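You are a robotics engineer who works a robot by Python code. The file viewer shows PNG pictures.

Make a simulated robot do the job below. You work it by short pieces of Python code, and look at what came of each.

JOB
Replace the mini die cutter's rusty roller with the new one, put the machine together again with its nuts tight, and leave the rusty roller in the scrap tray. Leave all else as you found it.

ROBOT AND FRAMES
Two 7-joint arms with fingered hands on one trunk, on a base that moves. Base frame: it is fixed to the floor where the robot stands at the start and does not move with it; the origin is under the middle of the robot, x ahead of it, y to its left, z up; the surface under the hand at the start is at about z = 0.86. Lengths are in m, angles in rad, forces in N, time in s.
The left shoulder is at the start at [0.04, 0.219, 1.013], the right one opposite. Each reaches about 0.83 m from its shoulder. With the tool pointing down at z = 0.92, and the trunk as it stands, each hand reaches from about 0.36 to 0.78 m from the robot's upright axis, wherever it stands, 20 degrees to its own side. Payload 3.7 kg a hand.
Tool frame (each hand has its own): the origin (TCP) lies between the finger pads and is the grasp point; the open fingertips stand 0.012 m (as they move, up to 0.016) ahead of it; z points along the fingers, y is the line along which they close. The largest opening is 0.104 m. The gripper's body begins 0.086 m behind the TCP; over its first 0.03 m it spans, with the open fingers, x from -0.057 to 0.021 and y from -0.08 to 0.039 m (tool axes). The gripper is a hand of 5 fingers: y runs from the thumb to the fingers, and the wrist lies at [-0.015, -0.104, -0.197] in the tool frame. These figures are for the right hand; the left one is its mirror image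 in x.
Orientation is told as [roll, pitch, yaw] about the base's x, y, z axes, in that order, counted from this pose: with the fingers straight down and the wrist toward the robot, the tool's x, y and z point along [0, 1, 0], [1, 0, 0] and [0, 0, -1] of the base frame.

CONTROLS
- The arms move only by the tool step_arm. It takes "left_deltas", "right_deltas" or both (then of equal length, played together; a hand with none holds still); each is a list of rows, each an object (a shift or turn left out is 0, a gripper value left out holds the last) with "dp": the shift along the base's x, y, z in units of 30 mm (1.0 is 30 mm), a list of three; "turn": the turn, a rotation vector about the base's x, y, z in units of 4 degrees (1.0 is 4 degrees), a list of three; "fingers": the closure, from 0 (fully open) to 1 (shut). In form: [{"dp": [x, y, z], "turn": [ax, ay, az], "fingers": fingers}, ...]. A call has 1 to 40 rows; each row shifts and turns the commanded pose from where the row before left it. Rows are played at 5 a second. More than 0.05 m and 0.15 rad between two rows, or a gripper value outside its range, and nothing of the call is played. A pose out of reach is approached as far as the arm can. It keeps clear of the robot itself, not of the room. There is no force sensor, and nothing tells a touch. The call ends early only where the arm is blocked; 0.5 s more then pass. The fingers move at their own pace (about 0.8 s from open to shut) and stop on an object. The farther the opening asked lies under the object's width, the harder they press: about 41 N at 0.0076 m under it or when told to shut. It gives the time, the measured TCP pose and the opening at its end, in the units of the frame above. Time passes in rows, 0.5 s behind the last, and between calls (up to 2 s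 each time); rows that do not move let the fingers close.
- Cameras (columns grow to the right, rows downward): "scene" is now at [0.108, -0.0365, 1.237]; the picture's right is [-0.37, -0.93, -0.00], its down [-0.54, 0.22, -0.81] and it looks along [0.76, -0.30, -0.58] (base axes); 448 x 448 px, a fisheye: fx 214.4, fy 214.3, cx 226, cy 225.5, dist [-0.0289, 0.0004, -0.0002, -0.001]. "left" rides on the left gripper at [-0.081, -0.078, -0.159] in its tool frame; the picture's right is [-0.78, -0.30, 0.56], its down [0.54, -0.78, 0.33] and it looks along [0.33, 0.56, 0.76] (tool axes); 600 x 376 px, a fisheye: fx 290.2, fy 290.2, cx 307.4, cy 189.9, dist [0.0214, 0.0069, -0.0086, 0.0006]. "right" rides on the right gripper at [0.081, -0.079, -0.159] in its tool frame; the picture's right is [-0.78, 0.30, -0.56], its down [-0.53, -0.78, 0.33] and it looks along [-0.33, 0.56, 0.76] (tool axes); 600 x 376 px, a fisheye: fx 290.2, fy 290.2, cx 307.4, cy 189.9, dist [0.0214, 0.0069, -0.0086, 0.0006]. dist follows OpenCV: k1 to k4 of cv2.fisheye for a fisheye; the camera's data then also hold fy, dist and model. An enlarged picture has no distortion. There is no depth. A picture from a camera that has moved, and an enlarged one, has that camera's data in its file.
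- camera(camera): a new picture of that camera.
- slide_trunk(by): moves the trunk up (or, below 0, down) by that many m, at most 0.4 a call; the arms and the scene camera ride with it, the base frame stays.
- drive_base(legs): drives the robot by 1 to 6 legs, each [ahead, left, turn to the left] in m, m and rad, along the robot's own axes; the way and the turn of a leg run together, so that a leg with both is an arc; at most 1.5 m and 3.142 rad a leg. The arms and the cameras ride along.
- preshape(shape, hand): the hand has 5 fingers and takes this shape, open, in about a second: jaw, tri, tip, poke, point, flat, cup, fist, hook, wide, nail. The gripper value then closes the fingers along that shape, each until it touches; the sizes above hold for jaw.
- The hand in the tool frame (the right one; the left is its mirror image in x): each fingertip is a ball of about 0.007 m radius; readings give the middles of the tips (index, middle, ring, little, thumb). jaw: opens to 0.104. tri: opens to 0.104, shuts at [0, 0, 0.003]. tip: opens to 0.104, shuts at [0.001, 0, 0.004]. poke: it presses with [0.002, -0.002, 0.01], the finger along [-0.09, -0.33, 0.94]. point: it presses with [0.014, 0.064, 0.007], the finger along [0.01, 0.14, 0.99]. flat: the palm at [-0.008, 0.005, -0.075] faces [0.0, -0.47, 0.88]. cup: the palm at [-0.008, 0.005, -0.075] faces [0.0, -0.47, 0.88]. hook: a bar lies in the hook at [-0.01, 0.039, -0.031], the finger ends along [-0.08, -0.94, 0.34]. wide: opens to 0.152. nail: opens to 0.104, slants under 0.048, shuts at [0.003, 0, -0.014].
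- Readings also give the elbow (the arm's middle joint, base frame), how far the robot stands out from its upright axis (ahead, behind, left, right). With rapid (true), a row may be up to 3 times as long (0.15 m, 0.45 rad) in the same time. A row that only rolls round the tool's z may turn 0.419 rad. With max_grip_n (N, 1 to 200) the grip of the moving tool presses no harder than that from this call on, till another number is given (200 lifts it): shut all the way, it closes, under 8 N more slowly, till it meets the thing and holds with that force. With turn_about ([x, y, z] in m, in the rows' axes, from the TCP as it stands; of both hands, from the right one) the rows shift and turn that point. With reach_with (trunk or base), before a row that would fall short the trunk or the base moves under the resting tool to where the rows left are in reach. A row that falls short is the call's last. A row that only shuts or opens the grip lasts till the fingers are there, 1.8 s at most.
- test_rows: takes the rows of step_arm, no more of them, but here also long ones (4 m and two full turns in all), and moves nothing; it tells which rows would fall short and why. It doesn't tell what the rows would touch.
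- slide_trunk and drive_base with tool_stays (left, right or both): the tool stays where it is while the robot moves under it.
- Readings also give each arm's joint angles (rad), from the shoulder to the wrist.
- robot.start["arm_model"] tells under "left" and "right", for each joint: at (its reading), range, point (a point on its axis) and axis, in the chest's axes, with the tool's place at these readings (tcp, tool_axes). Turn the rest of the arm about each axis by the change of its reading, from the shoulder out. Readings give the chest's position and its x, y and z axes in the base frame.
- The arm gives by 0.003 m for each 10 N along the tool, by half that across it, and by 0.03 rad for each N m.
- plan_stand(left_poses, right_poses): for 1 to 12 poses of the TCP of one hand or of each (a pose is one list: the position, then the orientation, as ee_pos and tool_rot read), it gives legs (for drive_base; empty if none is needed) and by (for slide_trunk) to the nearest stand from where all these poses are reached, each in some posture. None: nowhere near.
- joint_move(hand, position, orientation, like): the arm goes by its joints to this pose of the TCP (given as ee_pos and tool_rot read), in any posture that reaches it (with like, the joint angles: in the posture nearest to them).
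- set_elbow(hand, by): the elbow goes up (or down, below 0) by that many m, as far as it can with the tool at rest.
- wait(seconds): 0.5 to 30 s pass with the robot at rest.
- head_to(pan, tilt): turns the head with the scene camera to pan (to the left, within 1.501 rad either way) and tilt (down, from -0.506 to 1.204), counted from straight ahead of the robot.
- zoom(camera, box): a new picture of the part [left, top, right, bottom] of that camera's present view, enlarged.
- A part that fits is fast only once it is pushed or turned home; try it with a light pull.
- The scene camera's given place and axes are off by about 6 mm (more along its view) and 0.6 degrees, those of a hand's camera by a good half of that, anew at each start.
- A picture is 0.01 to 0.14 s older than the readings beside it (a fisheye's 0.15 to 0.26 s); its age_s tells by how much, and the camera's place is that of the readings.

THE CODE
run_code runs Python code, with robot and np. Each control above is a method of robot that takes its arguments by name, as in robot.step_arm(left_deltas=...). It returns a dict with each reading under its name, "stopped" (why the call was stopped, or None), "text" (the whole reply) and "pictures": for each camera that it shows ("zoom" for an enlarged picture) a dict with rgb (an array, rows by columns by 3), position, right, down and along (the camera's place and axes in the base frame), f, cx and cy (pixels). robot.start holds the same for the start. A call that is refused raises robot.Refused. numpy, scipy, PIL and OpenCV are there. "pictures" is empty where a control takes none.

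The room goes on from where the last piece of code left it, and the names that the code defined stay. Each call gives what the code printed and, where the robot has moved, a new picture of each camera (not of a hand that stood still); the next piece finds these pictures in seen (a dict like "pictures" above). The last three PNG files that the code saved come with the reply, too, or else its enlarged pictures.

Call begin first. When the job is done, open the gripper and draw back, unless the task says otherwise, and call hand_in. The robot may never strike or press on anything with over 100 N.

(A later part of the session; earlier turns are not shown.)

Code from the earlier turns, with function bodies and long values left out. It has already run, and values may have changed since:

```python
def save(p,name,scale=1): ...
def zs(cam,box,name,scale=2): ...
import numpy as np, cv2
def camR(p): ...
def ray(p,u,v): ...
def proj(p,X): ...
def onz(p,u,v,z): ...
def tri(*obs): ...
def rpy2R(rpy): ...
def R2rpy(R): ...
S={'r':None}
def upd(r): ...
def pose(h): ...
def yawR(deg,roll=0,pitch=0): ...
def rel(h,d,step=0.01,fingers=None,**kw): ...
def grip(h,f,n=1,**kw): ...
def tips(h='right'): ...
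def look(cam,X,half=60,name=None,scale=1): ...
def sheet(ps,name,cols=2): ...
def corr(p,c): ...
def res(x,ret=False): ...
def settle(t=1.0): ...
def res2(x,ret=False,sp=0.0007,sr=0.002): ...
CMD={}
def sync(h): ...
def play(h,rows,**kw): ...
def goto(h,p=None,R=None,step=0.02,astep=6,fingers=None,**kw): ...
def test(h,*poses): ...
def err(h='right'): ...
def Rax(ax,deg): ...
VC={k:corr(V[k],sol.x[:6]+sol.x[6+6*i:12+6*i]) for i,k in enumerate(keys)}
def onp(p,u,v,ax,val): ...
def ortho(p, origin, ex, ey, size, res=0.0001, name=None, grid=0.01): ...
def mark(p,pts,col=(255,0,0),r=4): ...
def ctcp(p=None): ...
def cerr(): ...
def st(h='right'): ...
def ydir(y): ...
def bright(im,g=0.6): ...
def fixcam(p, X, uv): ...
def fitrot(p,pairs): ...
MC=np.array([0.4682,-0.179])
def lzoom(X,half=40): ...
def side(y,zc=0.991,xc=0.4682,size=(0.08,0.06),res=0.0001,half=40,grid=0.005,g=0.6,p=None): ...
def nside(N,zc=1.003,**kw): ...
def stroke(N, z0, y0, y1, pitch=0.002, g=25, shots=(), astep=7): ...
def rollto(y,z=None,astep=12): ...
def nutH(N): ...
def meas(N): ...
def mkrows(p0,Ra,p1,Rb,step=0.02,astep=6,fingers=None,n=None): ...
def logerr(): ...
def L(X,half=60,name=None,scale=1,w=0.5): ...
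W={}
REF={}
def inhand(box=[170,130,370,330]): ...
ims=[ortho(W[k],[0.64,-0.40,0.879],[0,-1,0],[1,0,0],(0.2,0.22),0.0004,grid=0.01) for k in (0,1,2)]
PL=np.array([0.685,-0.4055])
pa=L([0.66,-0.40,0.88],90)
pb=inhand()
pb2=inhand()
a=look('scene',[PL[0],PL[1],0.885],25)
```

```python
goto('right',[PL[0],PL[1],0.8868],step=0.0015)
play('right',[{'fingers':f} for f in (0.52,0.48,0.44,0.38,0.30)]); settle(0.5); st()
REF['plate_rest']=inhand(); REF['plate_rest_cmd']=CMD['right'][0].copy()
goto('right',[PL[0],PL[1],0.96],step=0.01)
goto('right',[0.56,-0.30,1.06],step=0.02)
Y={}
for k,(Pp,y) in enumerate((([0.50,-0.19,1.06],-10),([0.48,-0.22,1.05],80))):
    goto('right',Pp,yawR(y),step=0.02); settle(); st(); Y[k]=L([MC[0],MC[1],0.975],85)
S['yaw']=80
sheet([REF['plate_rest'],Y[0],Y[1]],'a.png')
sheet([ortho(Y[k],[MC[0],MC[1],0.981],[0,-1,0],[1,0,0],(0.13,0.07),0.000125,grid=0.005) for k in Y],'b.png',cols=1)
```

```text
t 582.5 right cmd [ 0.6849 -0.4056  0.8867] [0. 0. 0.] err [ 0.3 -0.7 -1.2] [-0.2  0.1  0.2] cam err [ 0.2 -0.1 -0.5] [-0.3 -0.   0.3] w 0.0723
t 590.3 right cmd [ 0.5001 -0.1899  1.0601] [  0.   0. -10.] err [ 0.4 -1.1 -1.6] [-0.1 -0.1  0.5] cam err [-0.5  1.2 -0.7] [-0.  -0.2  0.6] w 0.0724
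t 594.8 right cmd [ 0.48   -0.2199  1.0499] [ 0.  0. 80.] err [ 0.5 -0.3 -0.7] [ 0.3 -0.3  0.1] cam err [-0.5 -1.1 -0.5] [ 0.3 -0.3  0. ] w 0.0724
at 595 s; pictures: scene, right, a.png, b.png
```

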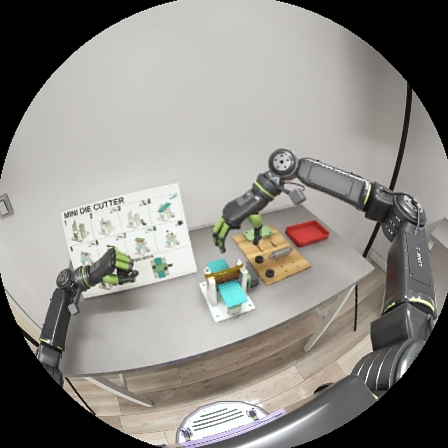

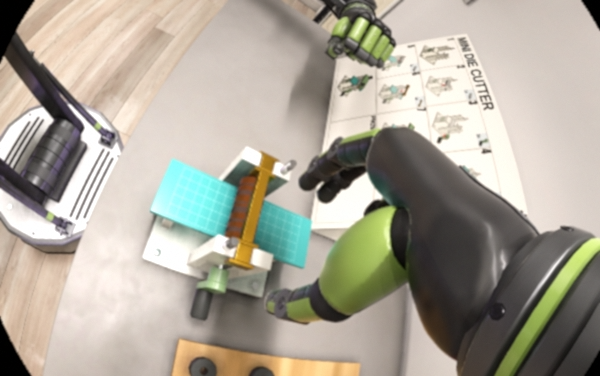

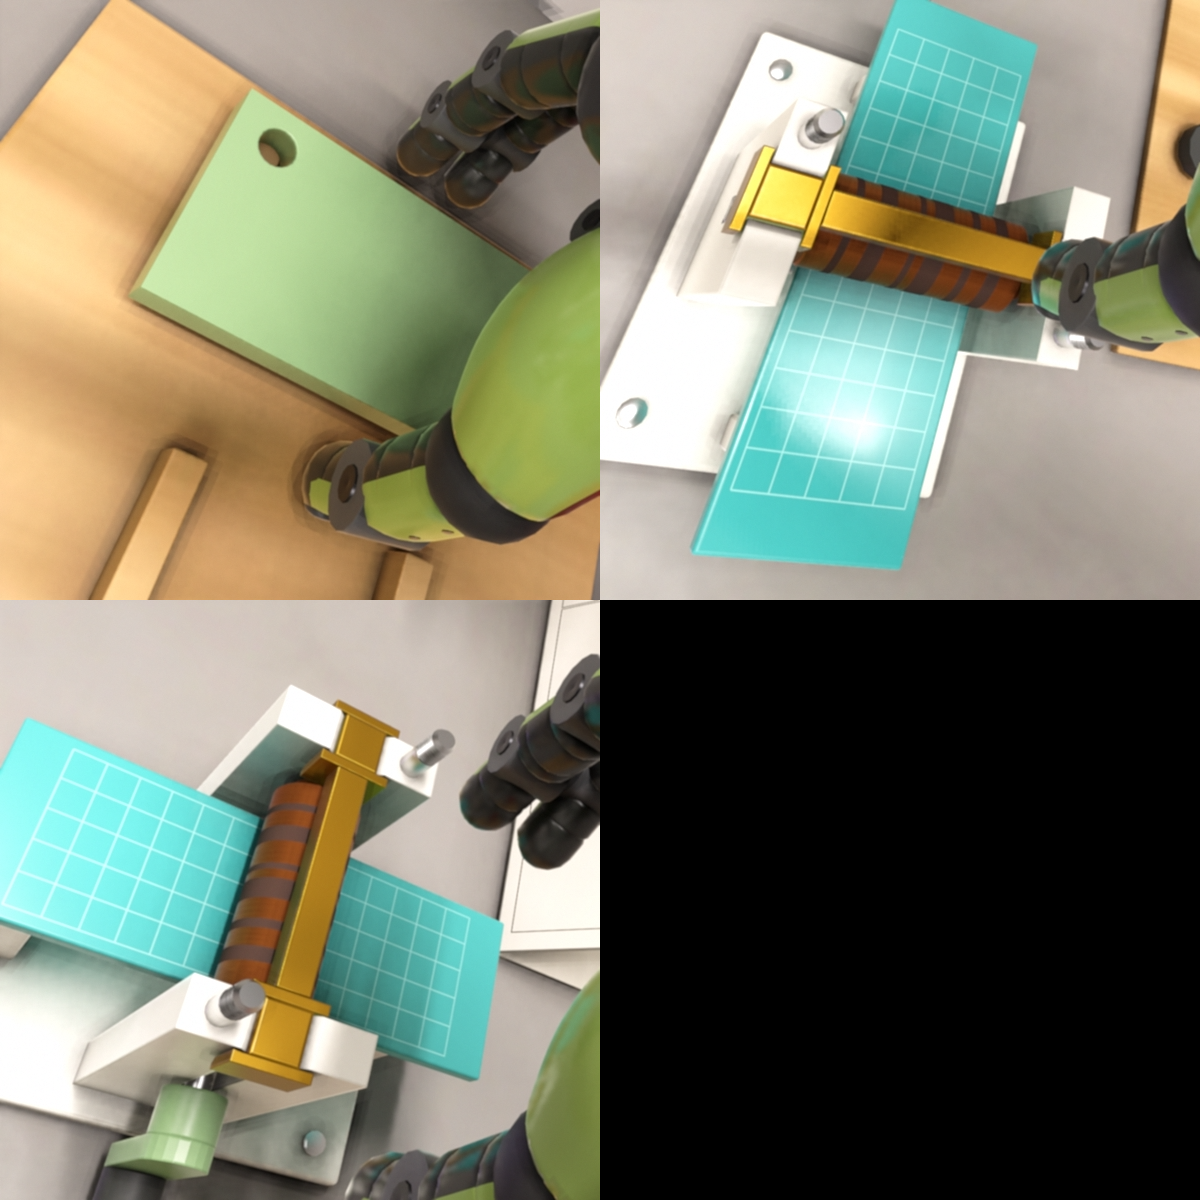

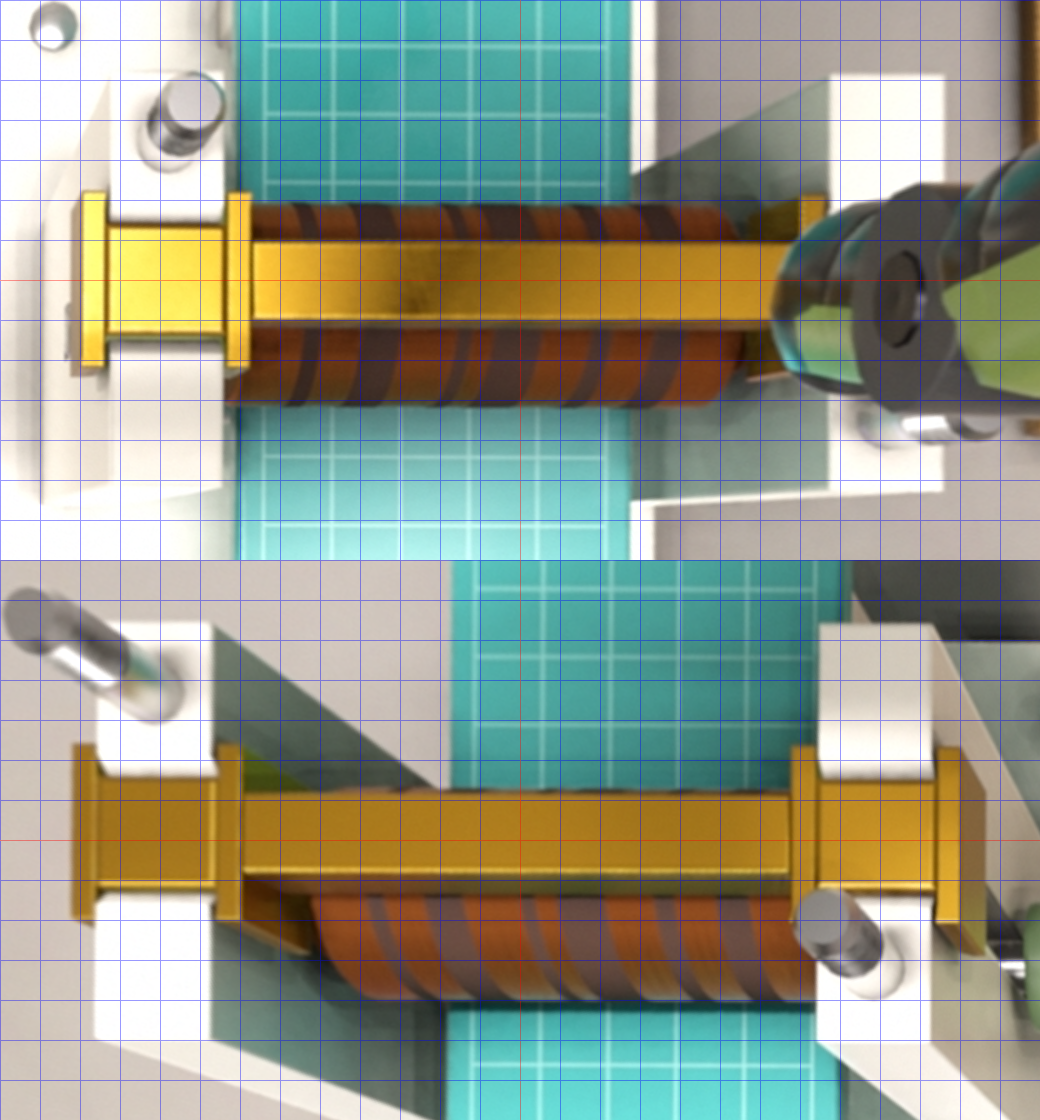

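```python
CMD['right'][0]+=np.array([0.0,-0.3,-0.7])/1000
goto('right',[MC[0],MC[1],1.04],yawR(-0.2),fingers=0.68); S['yaw']=0; settle(0.5); st()
a=look('scene',[MC[0],MC[1],0.975],28)
i0=ortho(a,[MC[0]-0.005,MC[1],0.975],[0,-1,0],[0,0,1],(0.15,0.075),0.000125,grid=0.005)
goto('right',[MC[0],MC[1],0.981],step=0.006); settle(0.5); st()
i1=side(MC[1],zc=0.98,size=(0.075,0.07),res=0.000125,half=40)
i2=inhand()
sheet([i0],'a.png',cols=1); sheet([i1,i2],'b.png')
```

```text
t 598.5 right cmd [ 0.4683 -0.1791  1.0399] [ 0.   0.  -0.2] err [-0.5 -0.8  0.4] [-0.2  0.1  0.3] cam err [0.8 0.2 0. ] [-0.1  0.   0.4] w 0.0326
t 601.4 right cmd [ 0.4683 -0.1791  0.9811] [ 0.   0.  -0.2] err [-0.9 -1.   1.1] [-0.2  0.   0.3] cam err [ 0.1 -1.3  1. ] [-0.2 -0.   0.3] w 0.0326
at 601 s; pictures: scene, right, a.png, b.png
```

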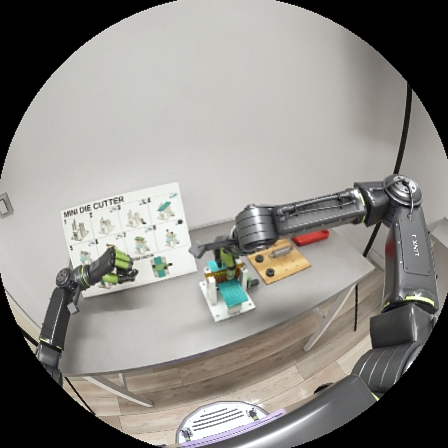

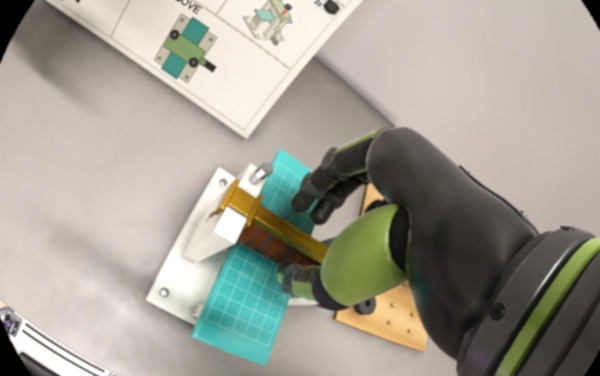

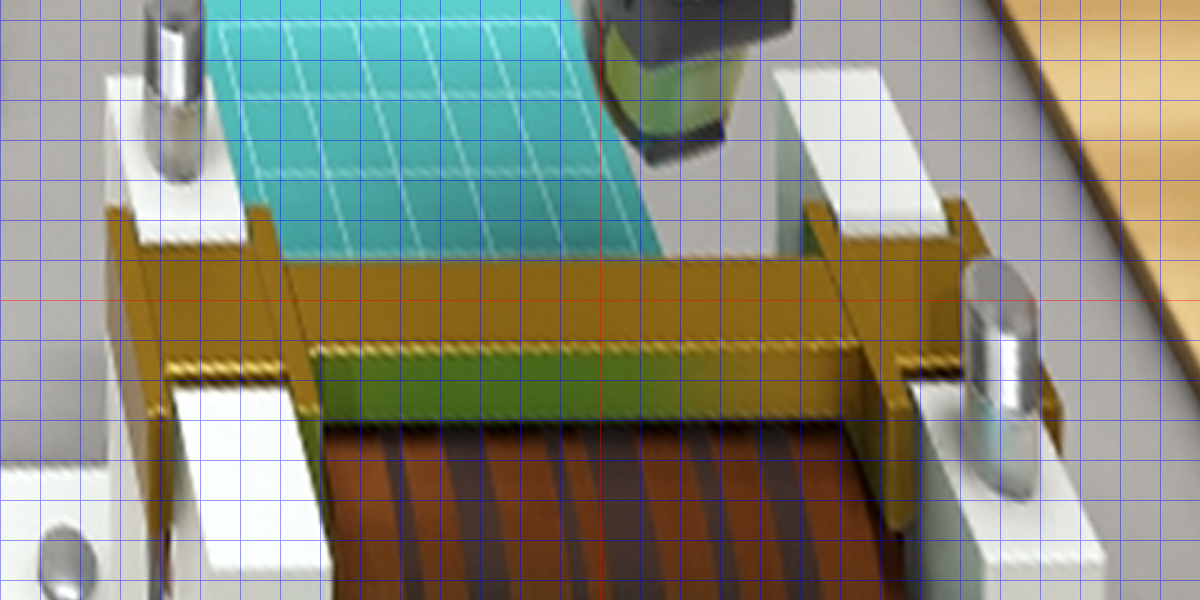

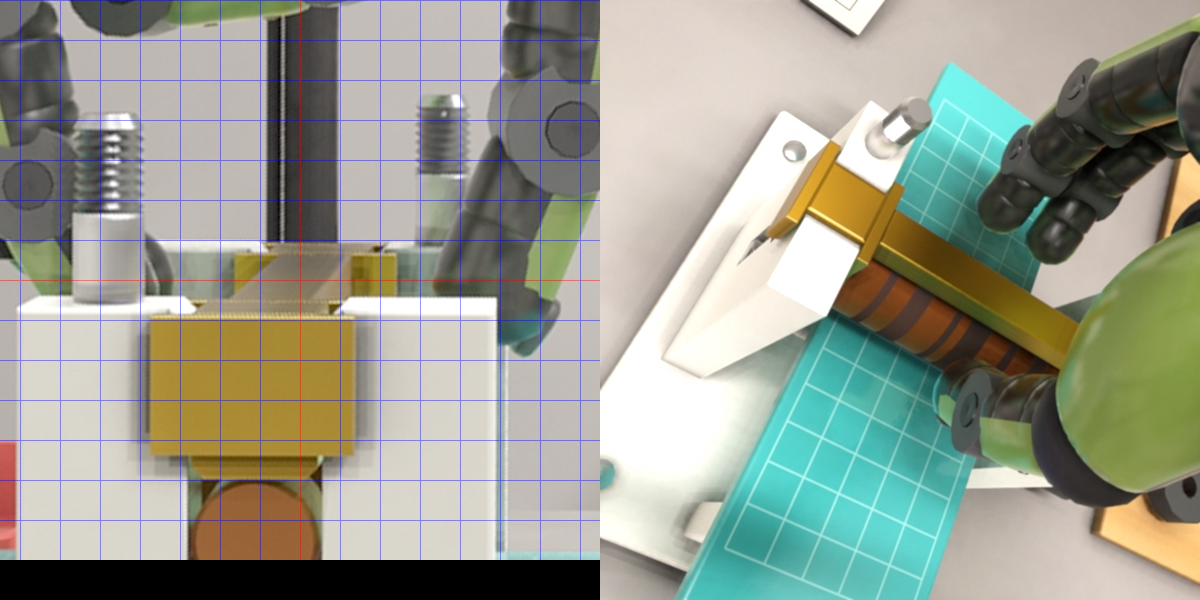

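```python
goto('right',[MC[0],MC[1],0.9793],step=0.002)
grip('right',1,max_grip_n=12); settle(0.5); st(); print(np.array(S['r']['right_fingertips'])[[0,1,4]])
def ys(zc=0.985): return side(MC[1]+0.052,zc=zc,size=(0.075,0.075),res=0.000125,half=40)
i0=ys(); j0=inhand(); REF['yoke_in']=j0
rel('right',[0,0,0.006],step=0.001); settle(0.5); st()
i1=ys(); j1=inhand()
sheet([i0,i1,j0,j1],'a.png')
```

```text
t 603.9 right cmd [ 0.4683 -0.1791  0.9793] [ 0.   0.  -0.2] err [-1.   0.3  0.3] [-0.2  0.   0.3] cam err [-0.7 -0.8  0. ] [-0.2  0.   0.3] w 0.0069
[[ 0.0084  0.0098  0.0036]
 [-0.0079  0.0103  0.0037]
 [ 0.0002 -0.0093  0.0028]]
t 606.0 right cmd [ 0.4683 -0.1791  0.9853] [ 0.   0.  -0.2] err [ 0.2 -0.1  0.6] [-0.2  0.   0.3] cam err [ 1.2 -0.6 -0.4] [-0.3  0.   0.3] w 0.0071
at 606 s; pictures: scene, right, a.png
```

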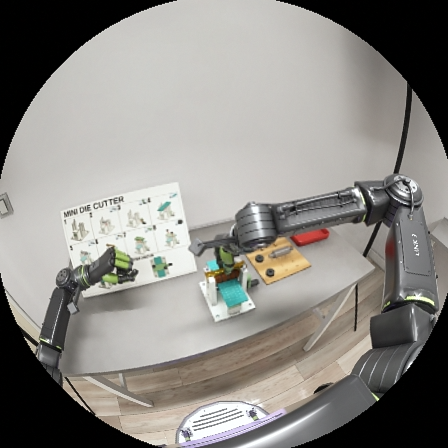

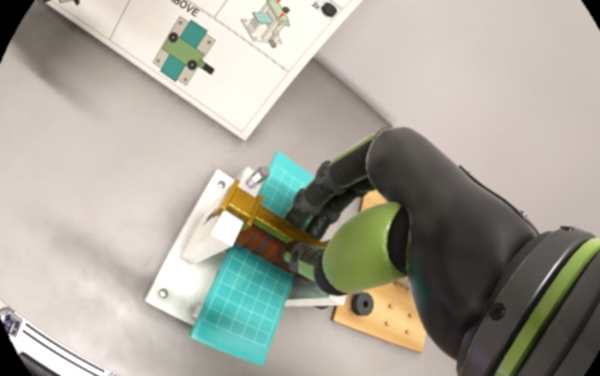

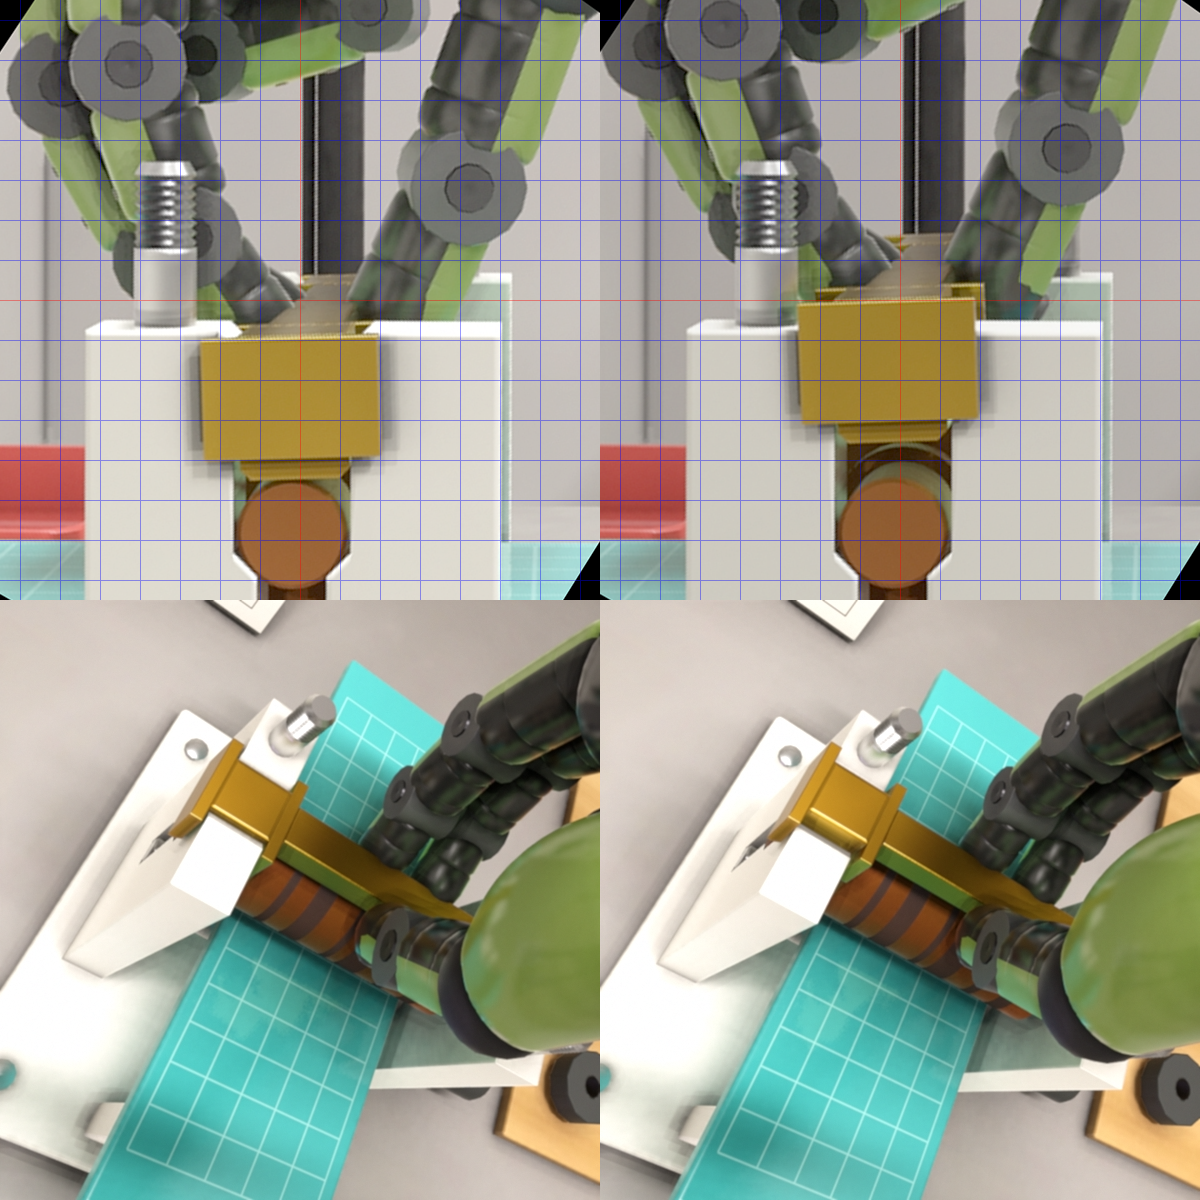

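```python
rel('right',[0,0,0.009],step=0.001); settle(0.5); st()
i0=ys(); j0=inhand()
rel('right',[0,0,0.009],step=0.001); settle(0.5); st()
i1=ys(); j1=inhand(); REF['yoke']=j1; REF['yoke_cmd']=[x.copy() for x in CMD['right']]; REF['yoke_side']=S['lz']
sheet([i0,i1,j0,j1],'a.png')
```

```text
t 608.8 right cmd [ 0.4683 -0.1791  0.9943] [ 0.   0.  -0.2] err [0.7 0.2 0.1] [-0.2  0.   0.3] cam err [ 1.4  0.8 -0.3] [-0.1 -0.1  0.3] w 0.0069
t 611.2 right cmd [ 0.4683 -0.1791  1.0033] [ 0.   0.  -0.2] err [ 0.7 -0.5  1.6] [-0.2  0.   0.3] cam err [ 0.5 -0.2  0.4] [-0.2  0.   0.3] w 0.0069
at 611 s; pictures: scene, right, a.png
```

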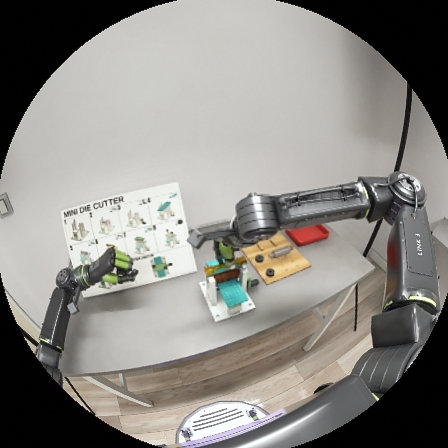

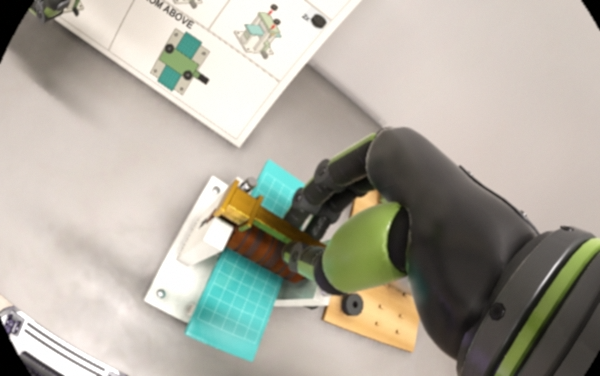

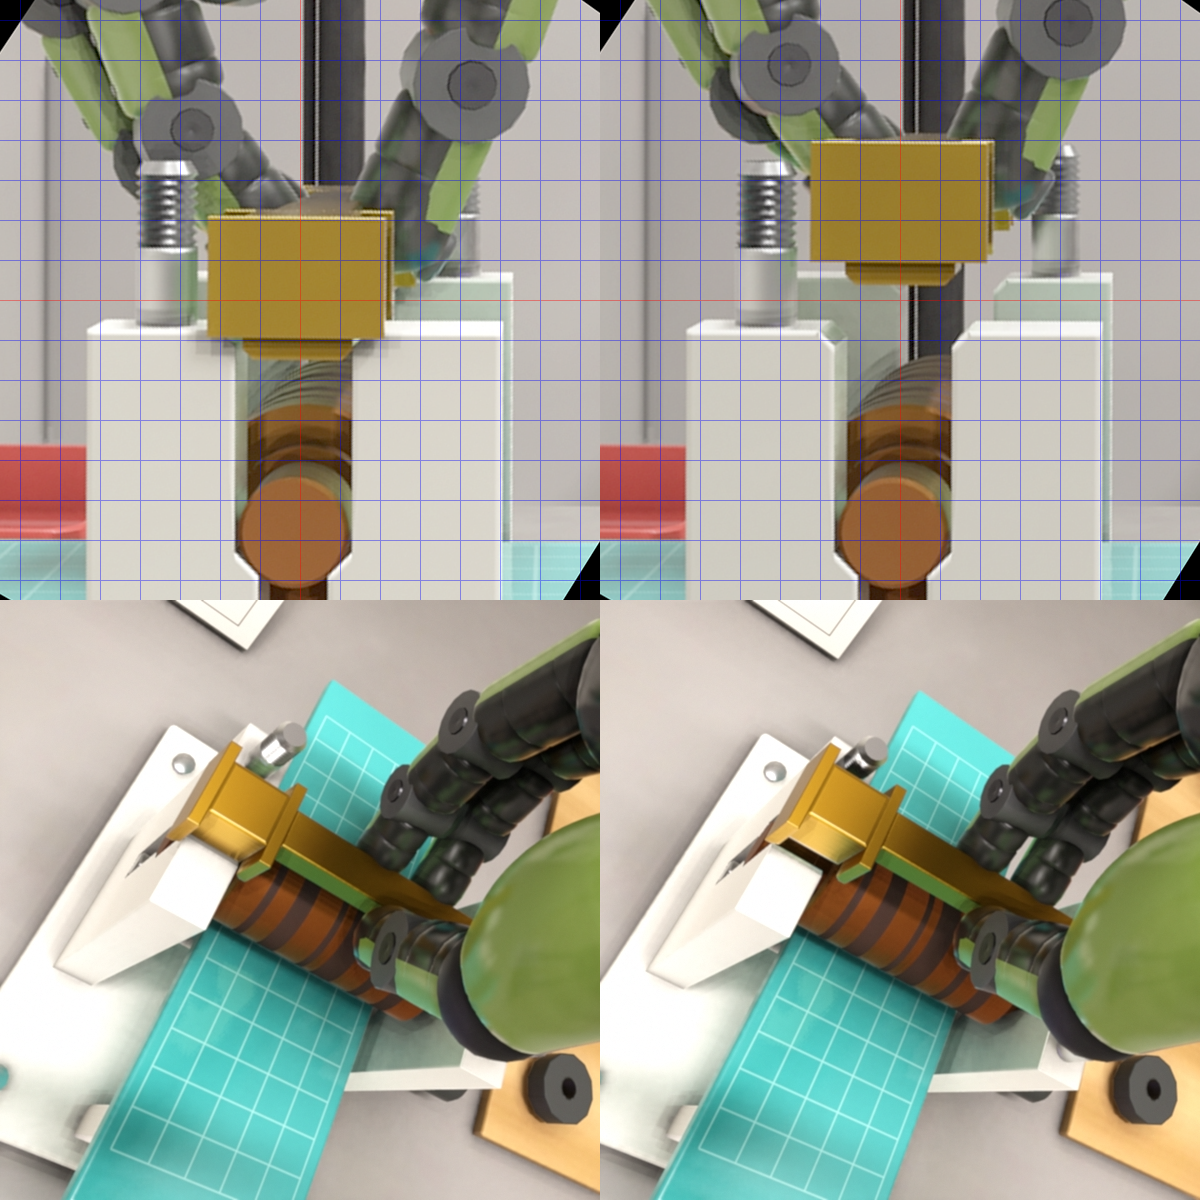

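```python
goto('right',[MC[0],MC[1],1.05],step=0.008)
print(onz(VC[-50],305,598,0.861),onz(VC[-50],599,362,0.861),onz(W[2],540,599,0.861),onz(W[2],599,555,0.861))
YK=np.array([0.405,-0.40])
goto('right',[YK[0],-0.36,1.04],yawR(-0.2),step=0.015); goto('right',[YK[0],YK[1],0.92],step=0.012); settle(0.5); st()
a=look('scene',[YK[0],YK[1],0.88],45,'a.png',1.5)
```

```text
[ 0.3163 -0.1341  0.861 ] [ 0.3073 -0.3715  0.861 ] [ 0.3139 -0.4592  0.861 ] [ 0.3136 -0.5047  0.861 ]
t 619.7 right cmd [ 0.405  -0.3999  0.9199] [ 0.   0.  -0.2] err [ 1.   0.2 -0.7] [-0.2  0.   0.3] cam err [1.7 0.6 0.1] [-0.1 -0.1  0.4] w 0.006
at 620 s; pictures: scene, right, a.png
```

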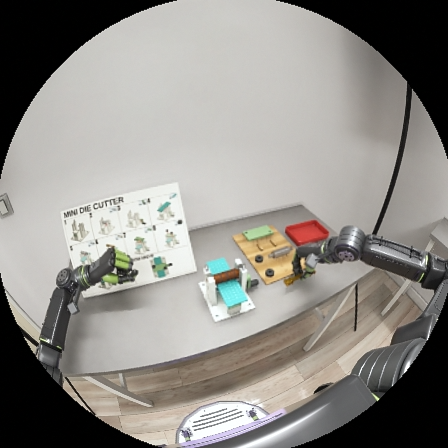

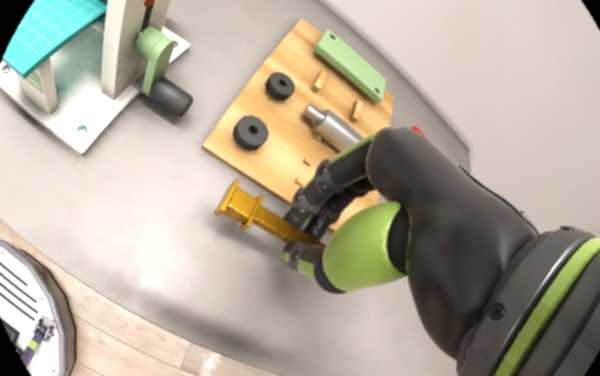

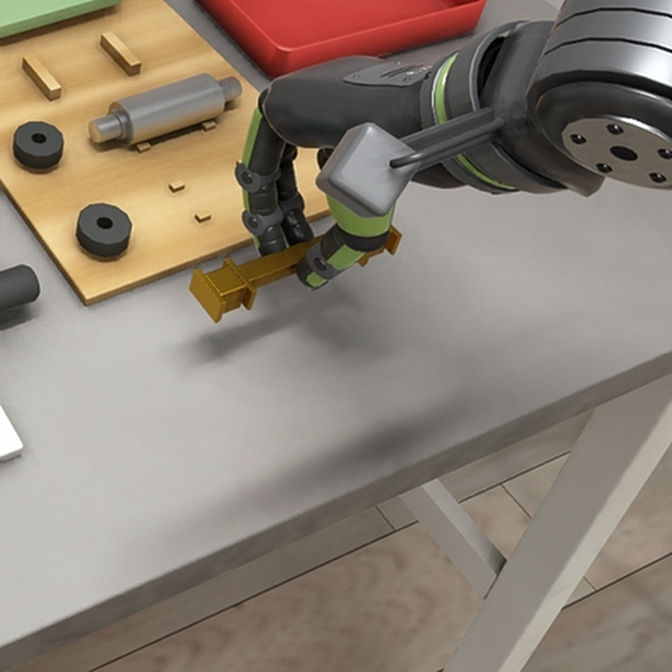

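```python
goto('right',[YK[0],YK[1],0.885],step=0.006)
for z in (0.882,0.880,0.8785,0.877):
    goto('right',[YK[0],YK[1],z],step=0.0015); settle(0.5); st()
pb2=inhand(); a=look('scene',[YK[0],YK[1],0.875],25)
sheet([pb2,cv2.resize(a['rgb'],(600,600))],'a.png')
```

```text
t 622.9 right cmd [ 0.405  -0.3999  0.8821] [ 0.   0.  -0.2] err [0.3 0.9 0.9] [-0.2  0.   0.3] cam err [0.6 0.2 1. ] [-0.1 -0.1  0.3] w 0.007
t 624.0 right cmd [ 0.405  -0.3999  0.88  ] [ 0.   0.  -0.2] err [-0.4 -0.2  1.5] [-0.2  0.   0.3] cam err [ 0.1 -0.2  1.4] [-0.1 -0.1  0.4] w 0.007
t 625.2 right cmd [ 0.405  -0.3999  0.8785] [ 0.   0.  -0.2] err [-1.  -0.5  0.7] [-0.2  0.   0.3] cam err [-0.6 -0.9  0.5] [-0.2  0.1  0.3] w 0.007
t 626.5 right cmd [ 0.405  -0.3999  0.877 ] [ 0.   0.  -0.2] err [ 0.1 -1.4  2. ] [-0.2  0.   0.3] cam err [ 0.3  0.6 -0.2] [-0.3 -0.   0.3] w 0.0071
at 626 s; pictures: scene, right, a.png
```

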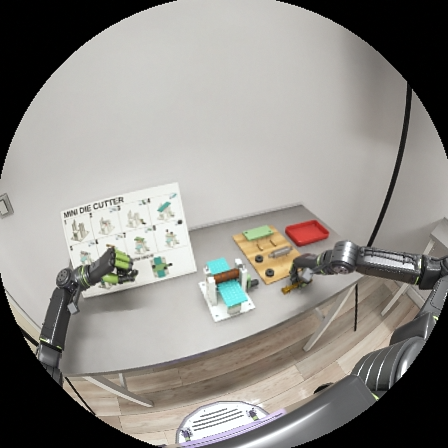

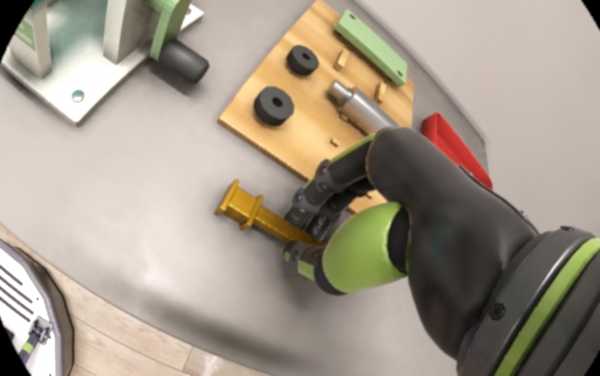

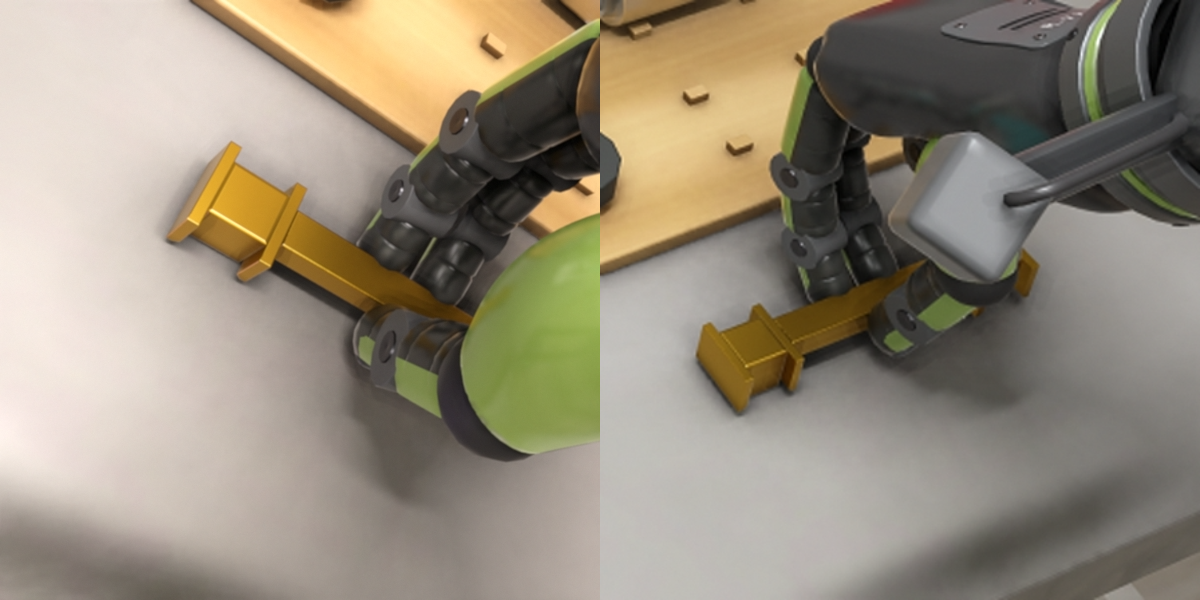

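```python
for z in (0.8758,0.8746):
    goto('right',[YK[0],YK[1],z],step=0.0015); settle(0.5); st()
pb3=inhand(); d=np.abs(pb3['rgb'].astype(int)-pb2['rgb'].astype(int)).clip(0,63).astype(np.uint8)*4
sheet([pb3,d],'a.png')
```

```text
t 627.4 right cmd [ 0.405  -0.3999  0.8758] [ 0.   0.  -0.2] err [-0.6 -0.6  1.5] [-0.2 -0.1  0.3] cam err [ 0.3 -0.1  1.3] [-0.2 -0.1  0.4] w 0.007
t 628.3 right cmd [ 0.405  -0.3999  0.8746] [ 0.   0.  -0.2] err [-0.4 -0.5  2.6] [-0.2  0.   0.3] cam err [ 0.5 -0.   2.3] [-0.2 -0.   0.4] w 0.0074
at 628 s; pictures: scene, a.png
```

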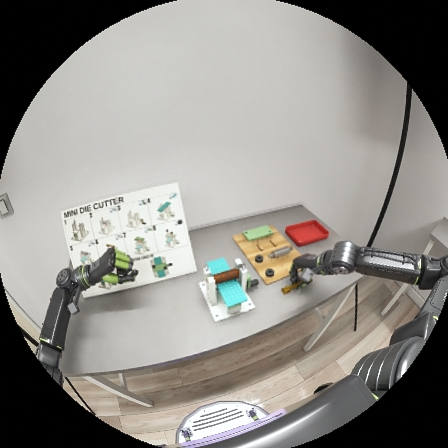

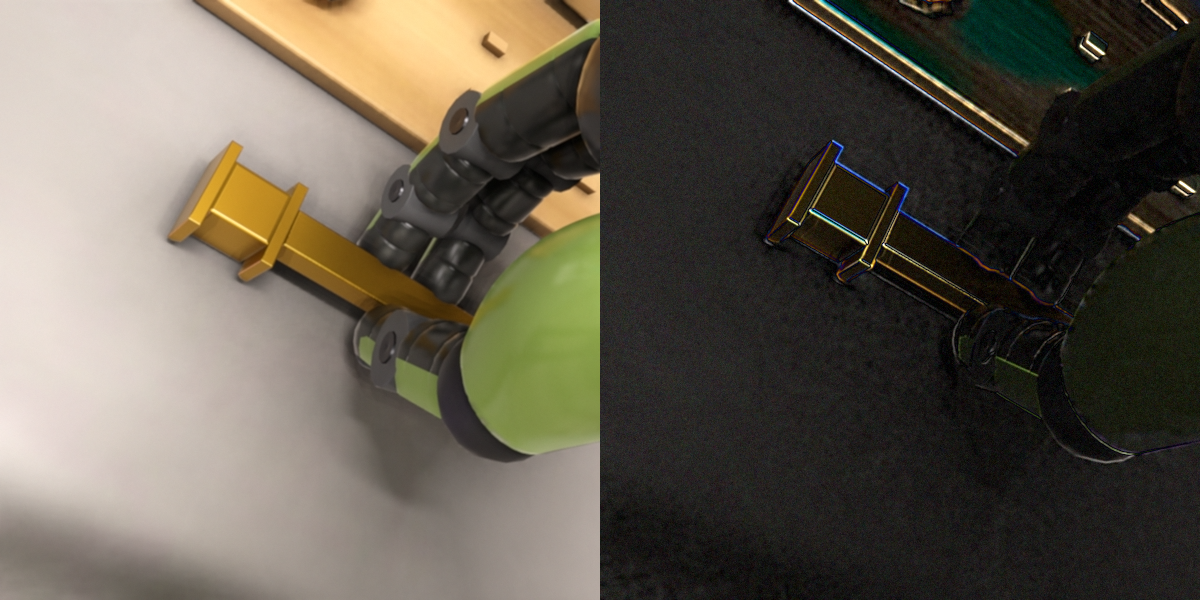

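```python
goto('right',[YK[0],YK[1],0.8761],step=0.0015)
play('right',[{'fingers':f} for f in (0.92,0.88,0.84,0.78,0.70)]); settle(0.5); st()
REF['yoke_rest']=inhand(); REF['yoke_rest_cmd']=CMD['right'][0].copy()
goto('right',[YK[0],YK[1],0.93],step=0.01); j=inhand()
goto('right',[YK[0],-0.36,1.04],step=0.02); goto('right',[MC[0]+0.02,MC[1]-0.01,1.05],yawR(-0.2),fingers=0.55); settle(0.5); st()
Y[2]=L([MC[0],MC[1],0.965],85)
goto('right',[MC[0],MC[1],1.03]); goto('right',[MC[0],MC[1],0.972],step=0.006); settle(0.5); st()
i1=side(MC[1]-0.04,zc=0.99,size=(0.1,0.1),res=0.000167,half=48)
sheet([REF['yoke_rest'],j,i1,inhand()],'a.png')
sheet([ortho(Y[2],[MC[0],MC[1],0.957],[0,-1,0],[1,0,0],(0.13,0.07),0.000125,grid=0.005)],'b.png',cols=1)
```

```text
t 631.4 right cmd [ 0.405  -0.3999  0.8761] [ 0.   0.  -0.2] err [0.1 0.8 0.9] [-0.2  0.   0.3] cam err [0.8 0.1 0.1] [-0.2 -0.   0.3] w 0.0327
t 638.2 right cmd [ 0.4881 -0.189   1.0501] [ 0.   0.  -0.2] err [-0.1  0.1  0.4] [-0.2  0.   0.3] cam err [-0.  -1.1  0.7] [-0.3 -0.1  0.3] w 0.0466
t 641.8 right cmd [ 0.4683 -0.1791  0.9721] [ 0.   0.  -0.2] err [-0.1 -0.7  0.8] [-0.2  0.   0.3] cam err [ 0.  -1.7 -0.7] [-0.2  0.1  0.4] w 0.0466
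at 642 s; pictures: scene, right, a.png, b.png
```

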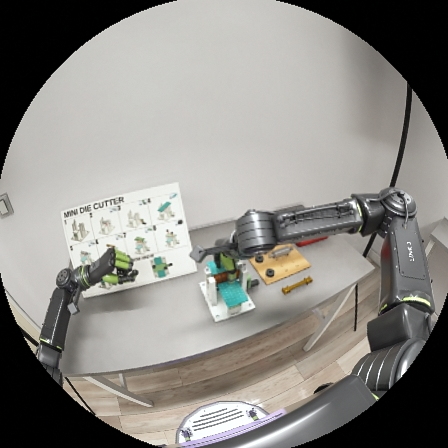

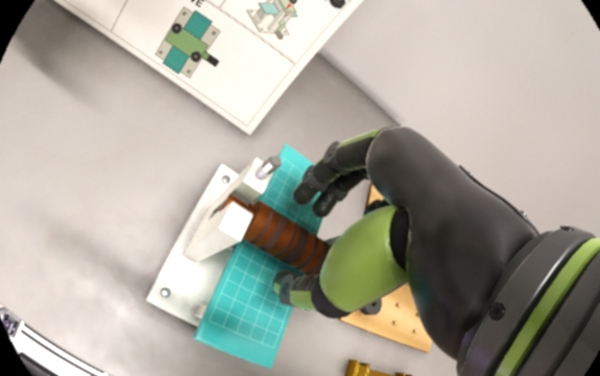

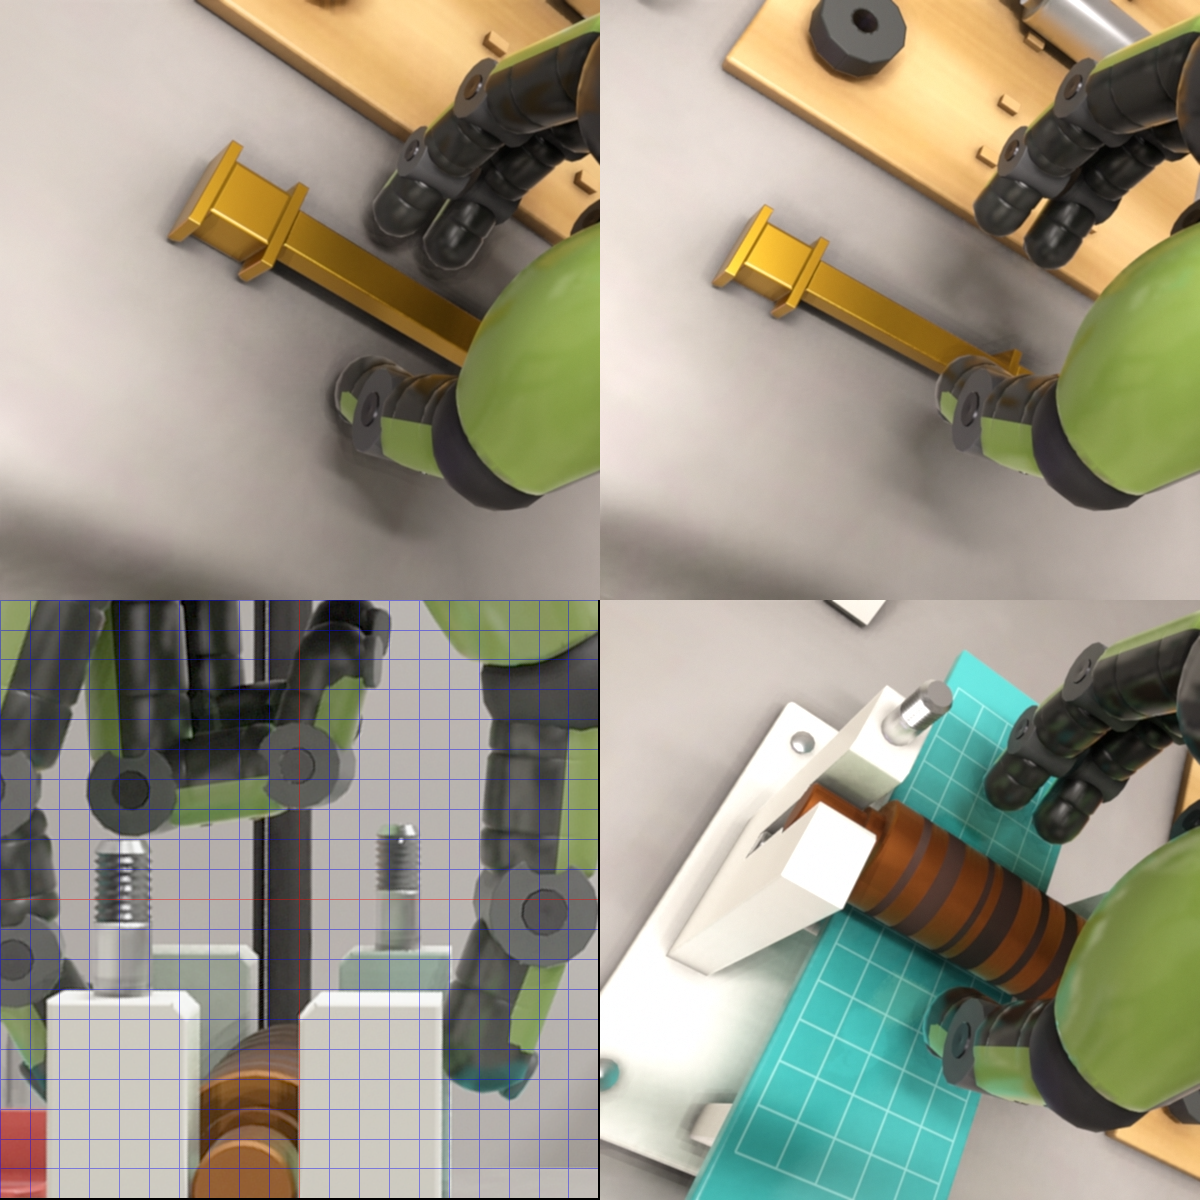

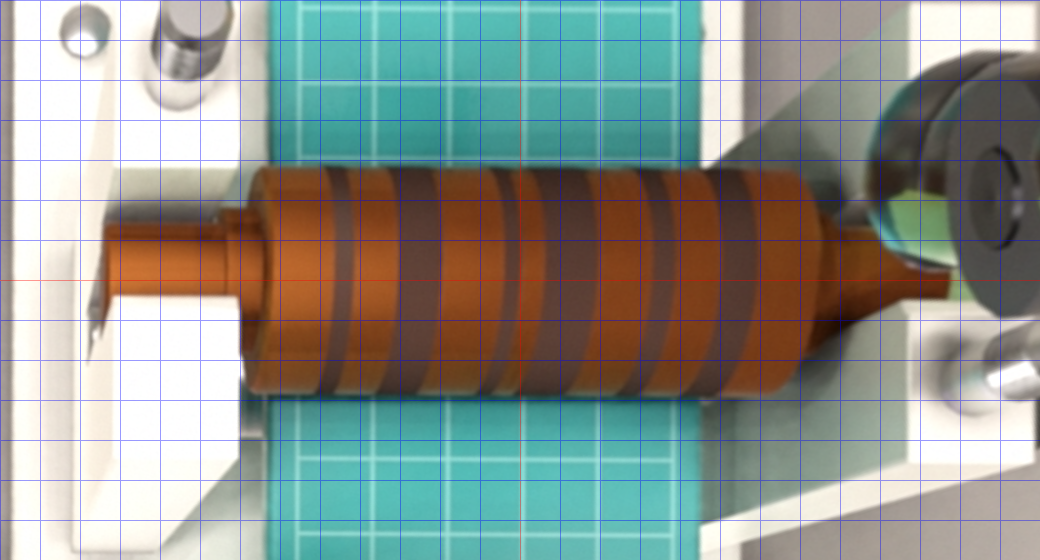

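```python
goto('right',[MC[0],MC[1],0.9590],step=0.003); settle(0.5); st()
REF['rust_open']=inhand()
grip('right',1,max_grip_n=20); settle(0.5); st(); print(np.array(S['r']['right_fingertips'])[[0,1,4]])
REF['rust_in']=inhand(); i0=ys(0.975)
rel('right',[0,0,0.012],step=0.0015); settle(0.5); st()
i1=ys(0.975); j1=inhand()
sheet([i0,i1,REF['rust_in'],j1],'a.png')
```

```text
t 643.6 right cmd [ 0.4683 -0.1791  0.9589] [ 0.   0.  -0.2] err [-0.3 -0.9 -0.4] [-0.2  0.   0.3] cam err [0.3 1.3 0. ] [-0.2  0.   0.3] w 0.0466
t 646.2 right cmd [ 0.4683 -0.1791  0.9589] [ 0.   0.  -0.2] err [-0.4 -0.2  0.4] [-0.2  0.   0.3] cam err [-0.1  1.5  0.1] [-0.2  0.   0.3] w 0.0234
[[ 0.0086  0.0195  0.0032]
 [-0.008   0.0179  0.0029]
 [ 0.     -0.0188  0.0024]]
t 648.8 right cmd [ 0.4683 -0.1791  0.9709] [ 0.   0.  -0.2] err [ 0.6 -0.2  0.7] [-0.2  0.   0.3] cam err [ 0.9  0.  -0.6] [-0.3  0.1  0.3] w 0.0224
at 649 s; pictures: scene, right, a.png
```

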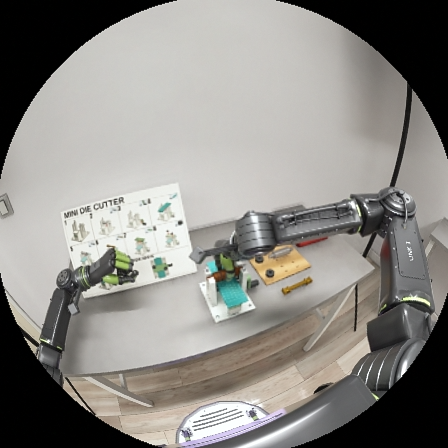

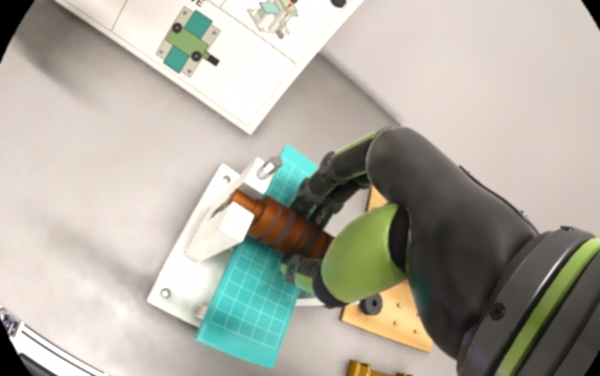

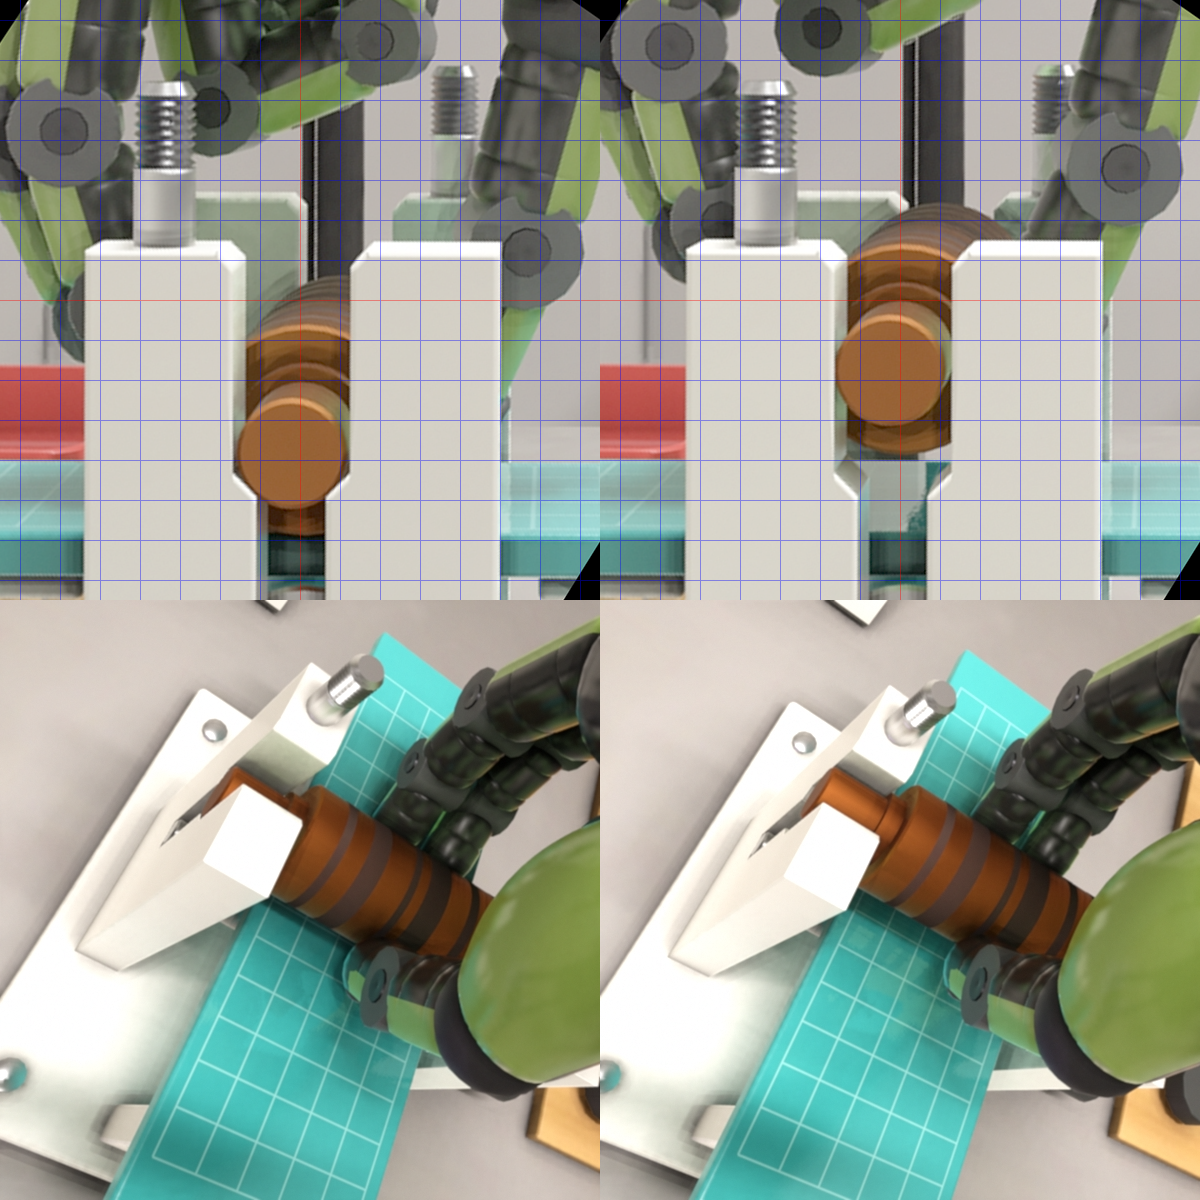

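```python
rel('right',[0,0,0.024],step=0.0015); settle(0.5); st(); print(np.array(S['r']['right_fingertips'])[[0,1,4]])
i1=ys(0.985); j1=inhand(); REF['rust']=j1; REF['rust_cmd']=[x.copy() for x in CMD['right']]; REF['rust_side']=S['lz']
rel('right',[0,0,0.04],step=0.005); settle(0.5); st(); j2=inhand()
sheet([i1,j1,j2],'a.png')
sheet([ortho(W[k],[0.60,-0.57,0.885],[0,-1,0],[1,0,0],(0.2,0.22),0.0004,grid=0.01) for k in (1,2)],'b.png')
```

```text
t 652.8 right cmd [ 0.4683 -0.1791  0.9949] [ 0.   0.  -0.2] err [-0.7 -0.6  1.1] [-0.2  0.   0.3] cam err [-1.6 -0.5  0.4] [-0.3  0.1  0.4] w 0.0218
[[ 0.0086  0.018   0.0043]
 [-0.008   0.0189  0.0042]
 [-0.0009 -0.0179  0.0026]]
t 655.2 right cmd [ 0.4683 -0.1791  1.0348] [ 0.   0.  -0.2] err [ 0.3 -0.5 -0.1] [-0.2  0.   0.3] cam err [ 0.5 -1.3  0.3] [-0.3  0.   0.3] w 0.0228
at 655 s; pictures: scene, right, a.png, b.png
```

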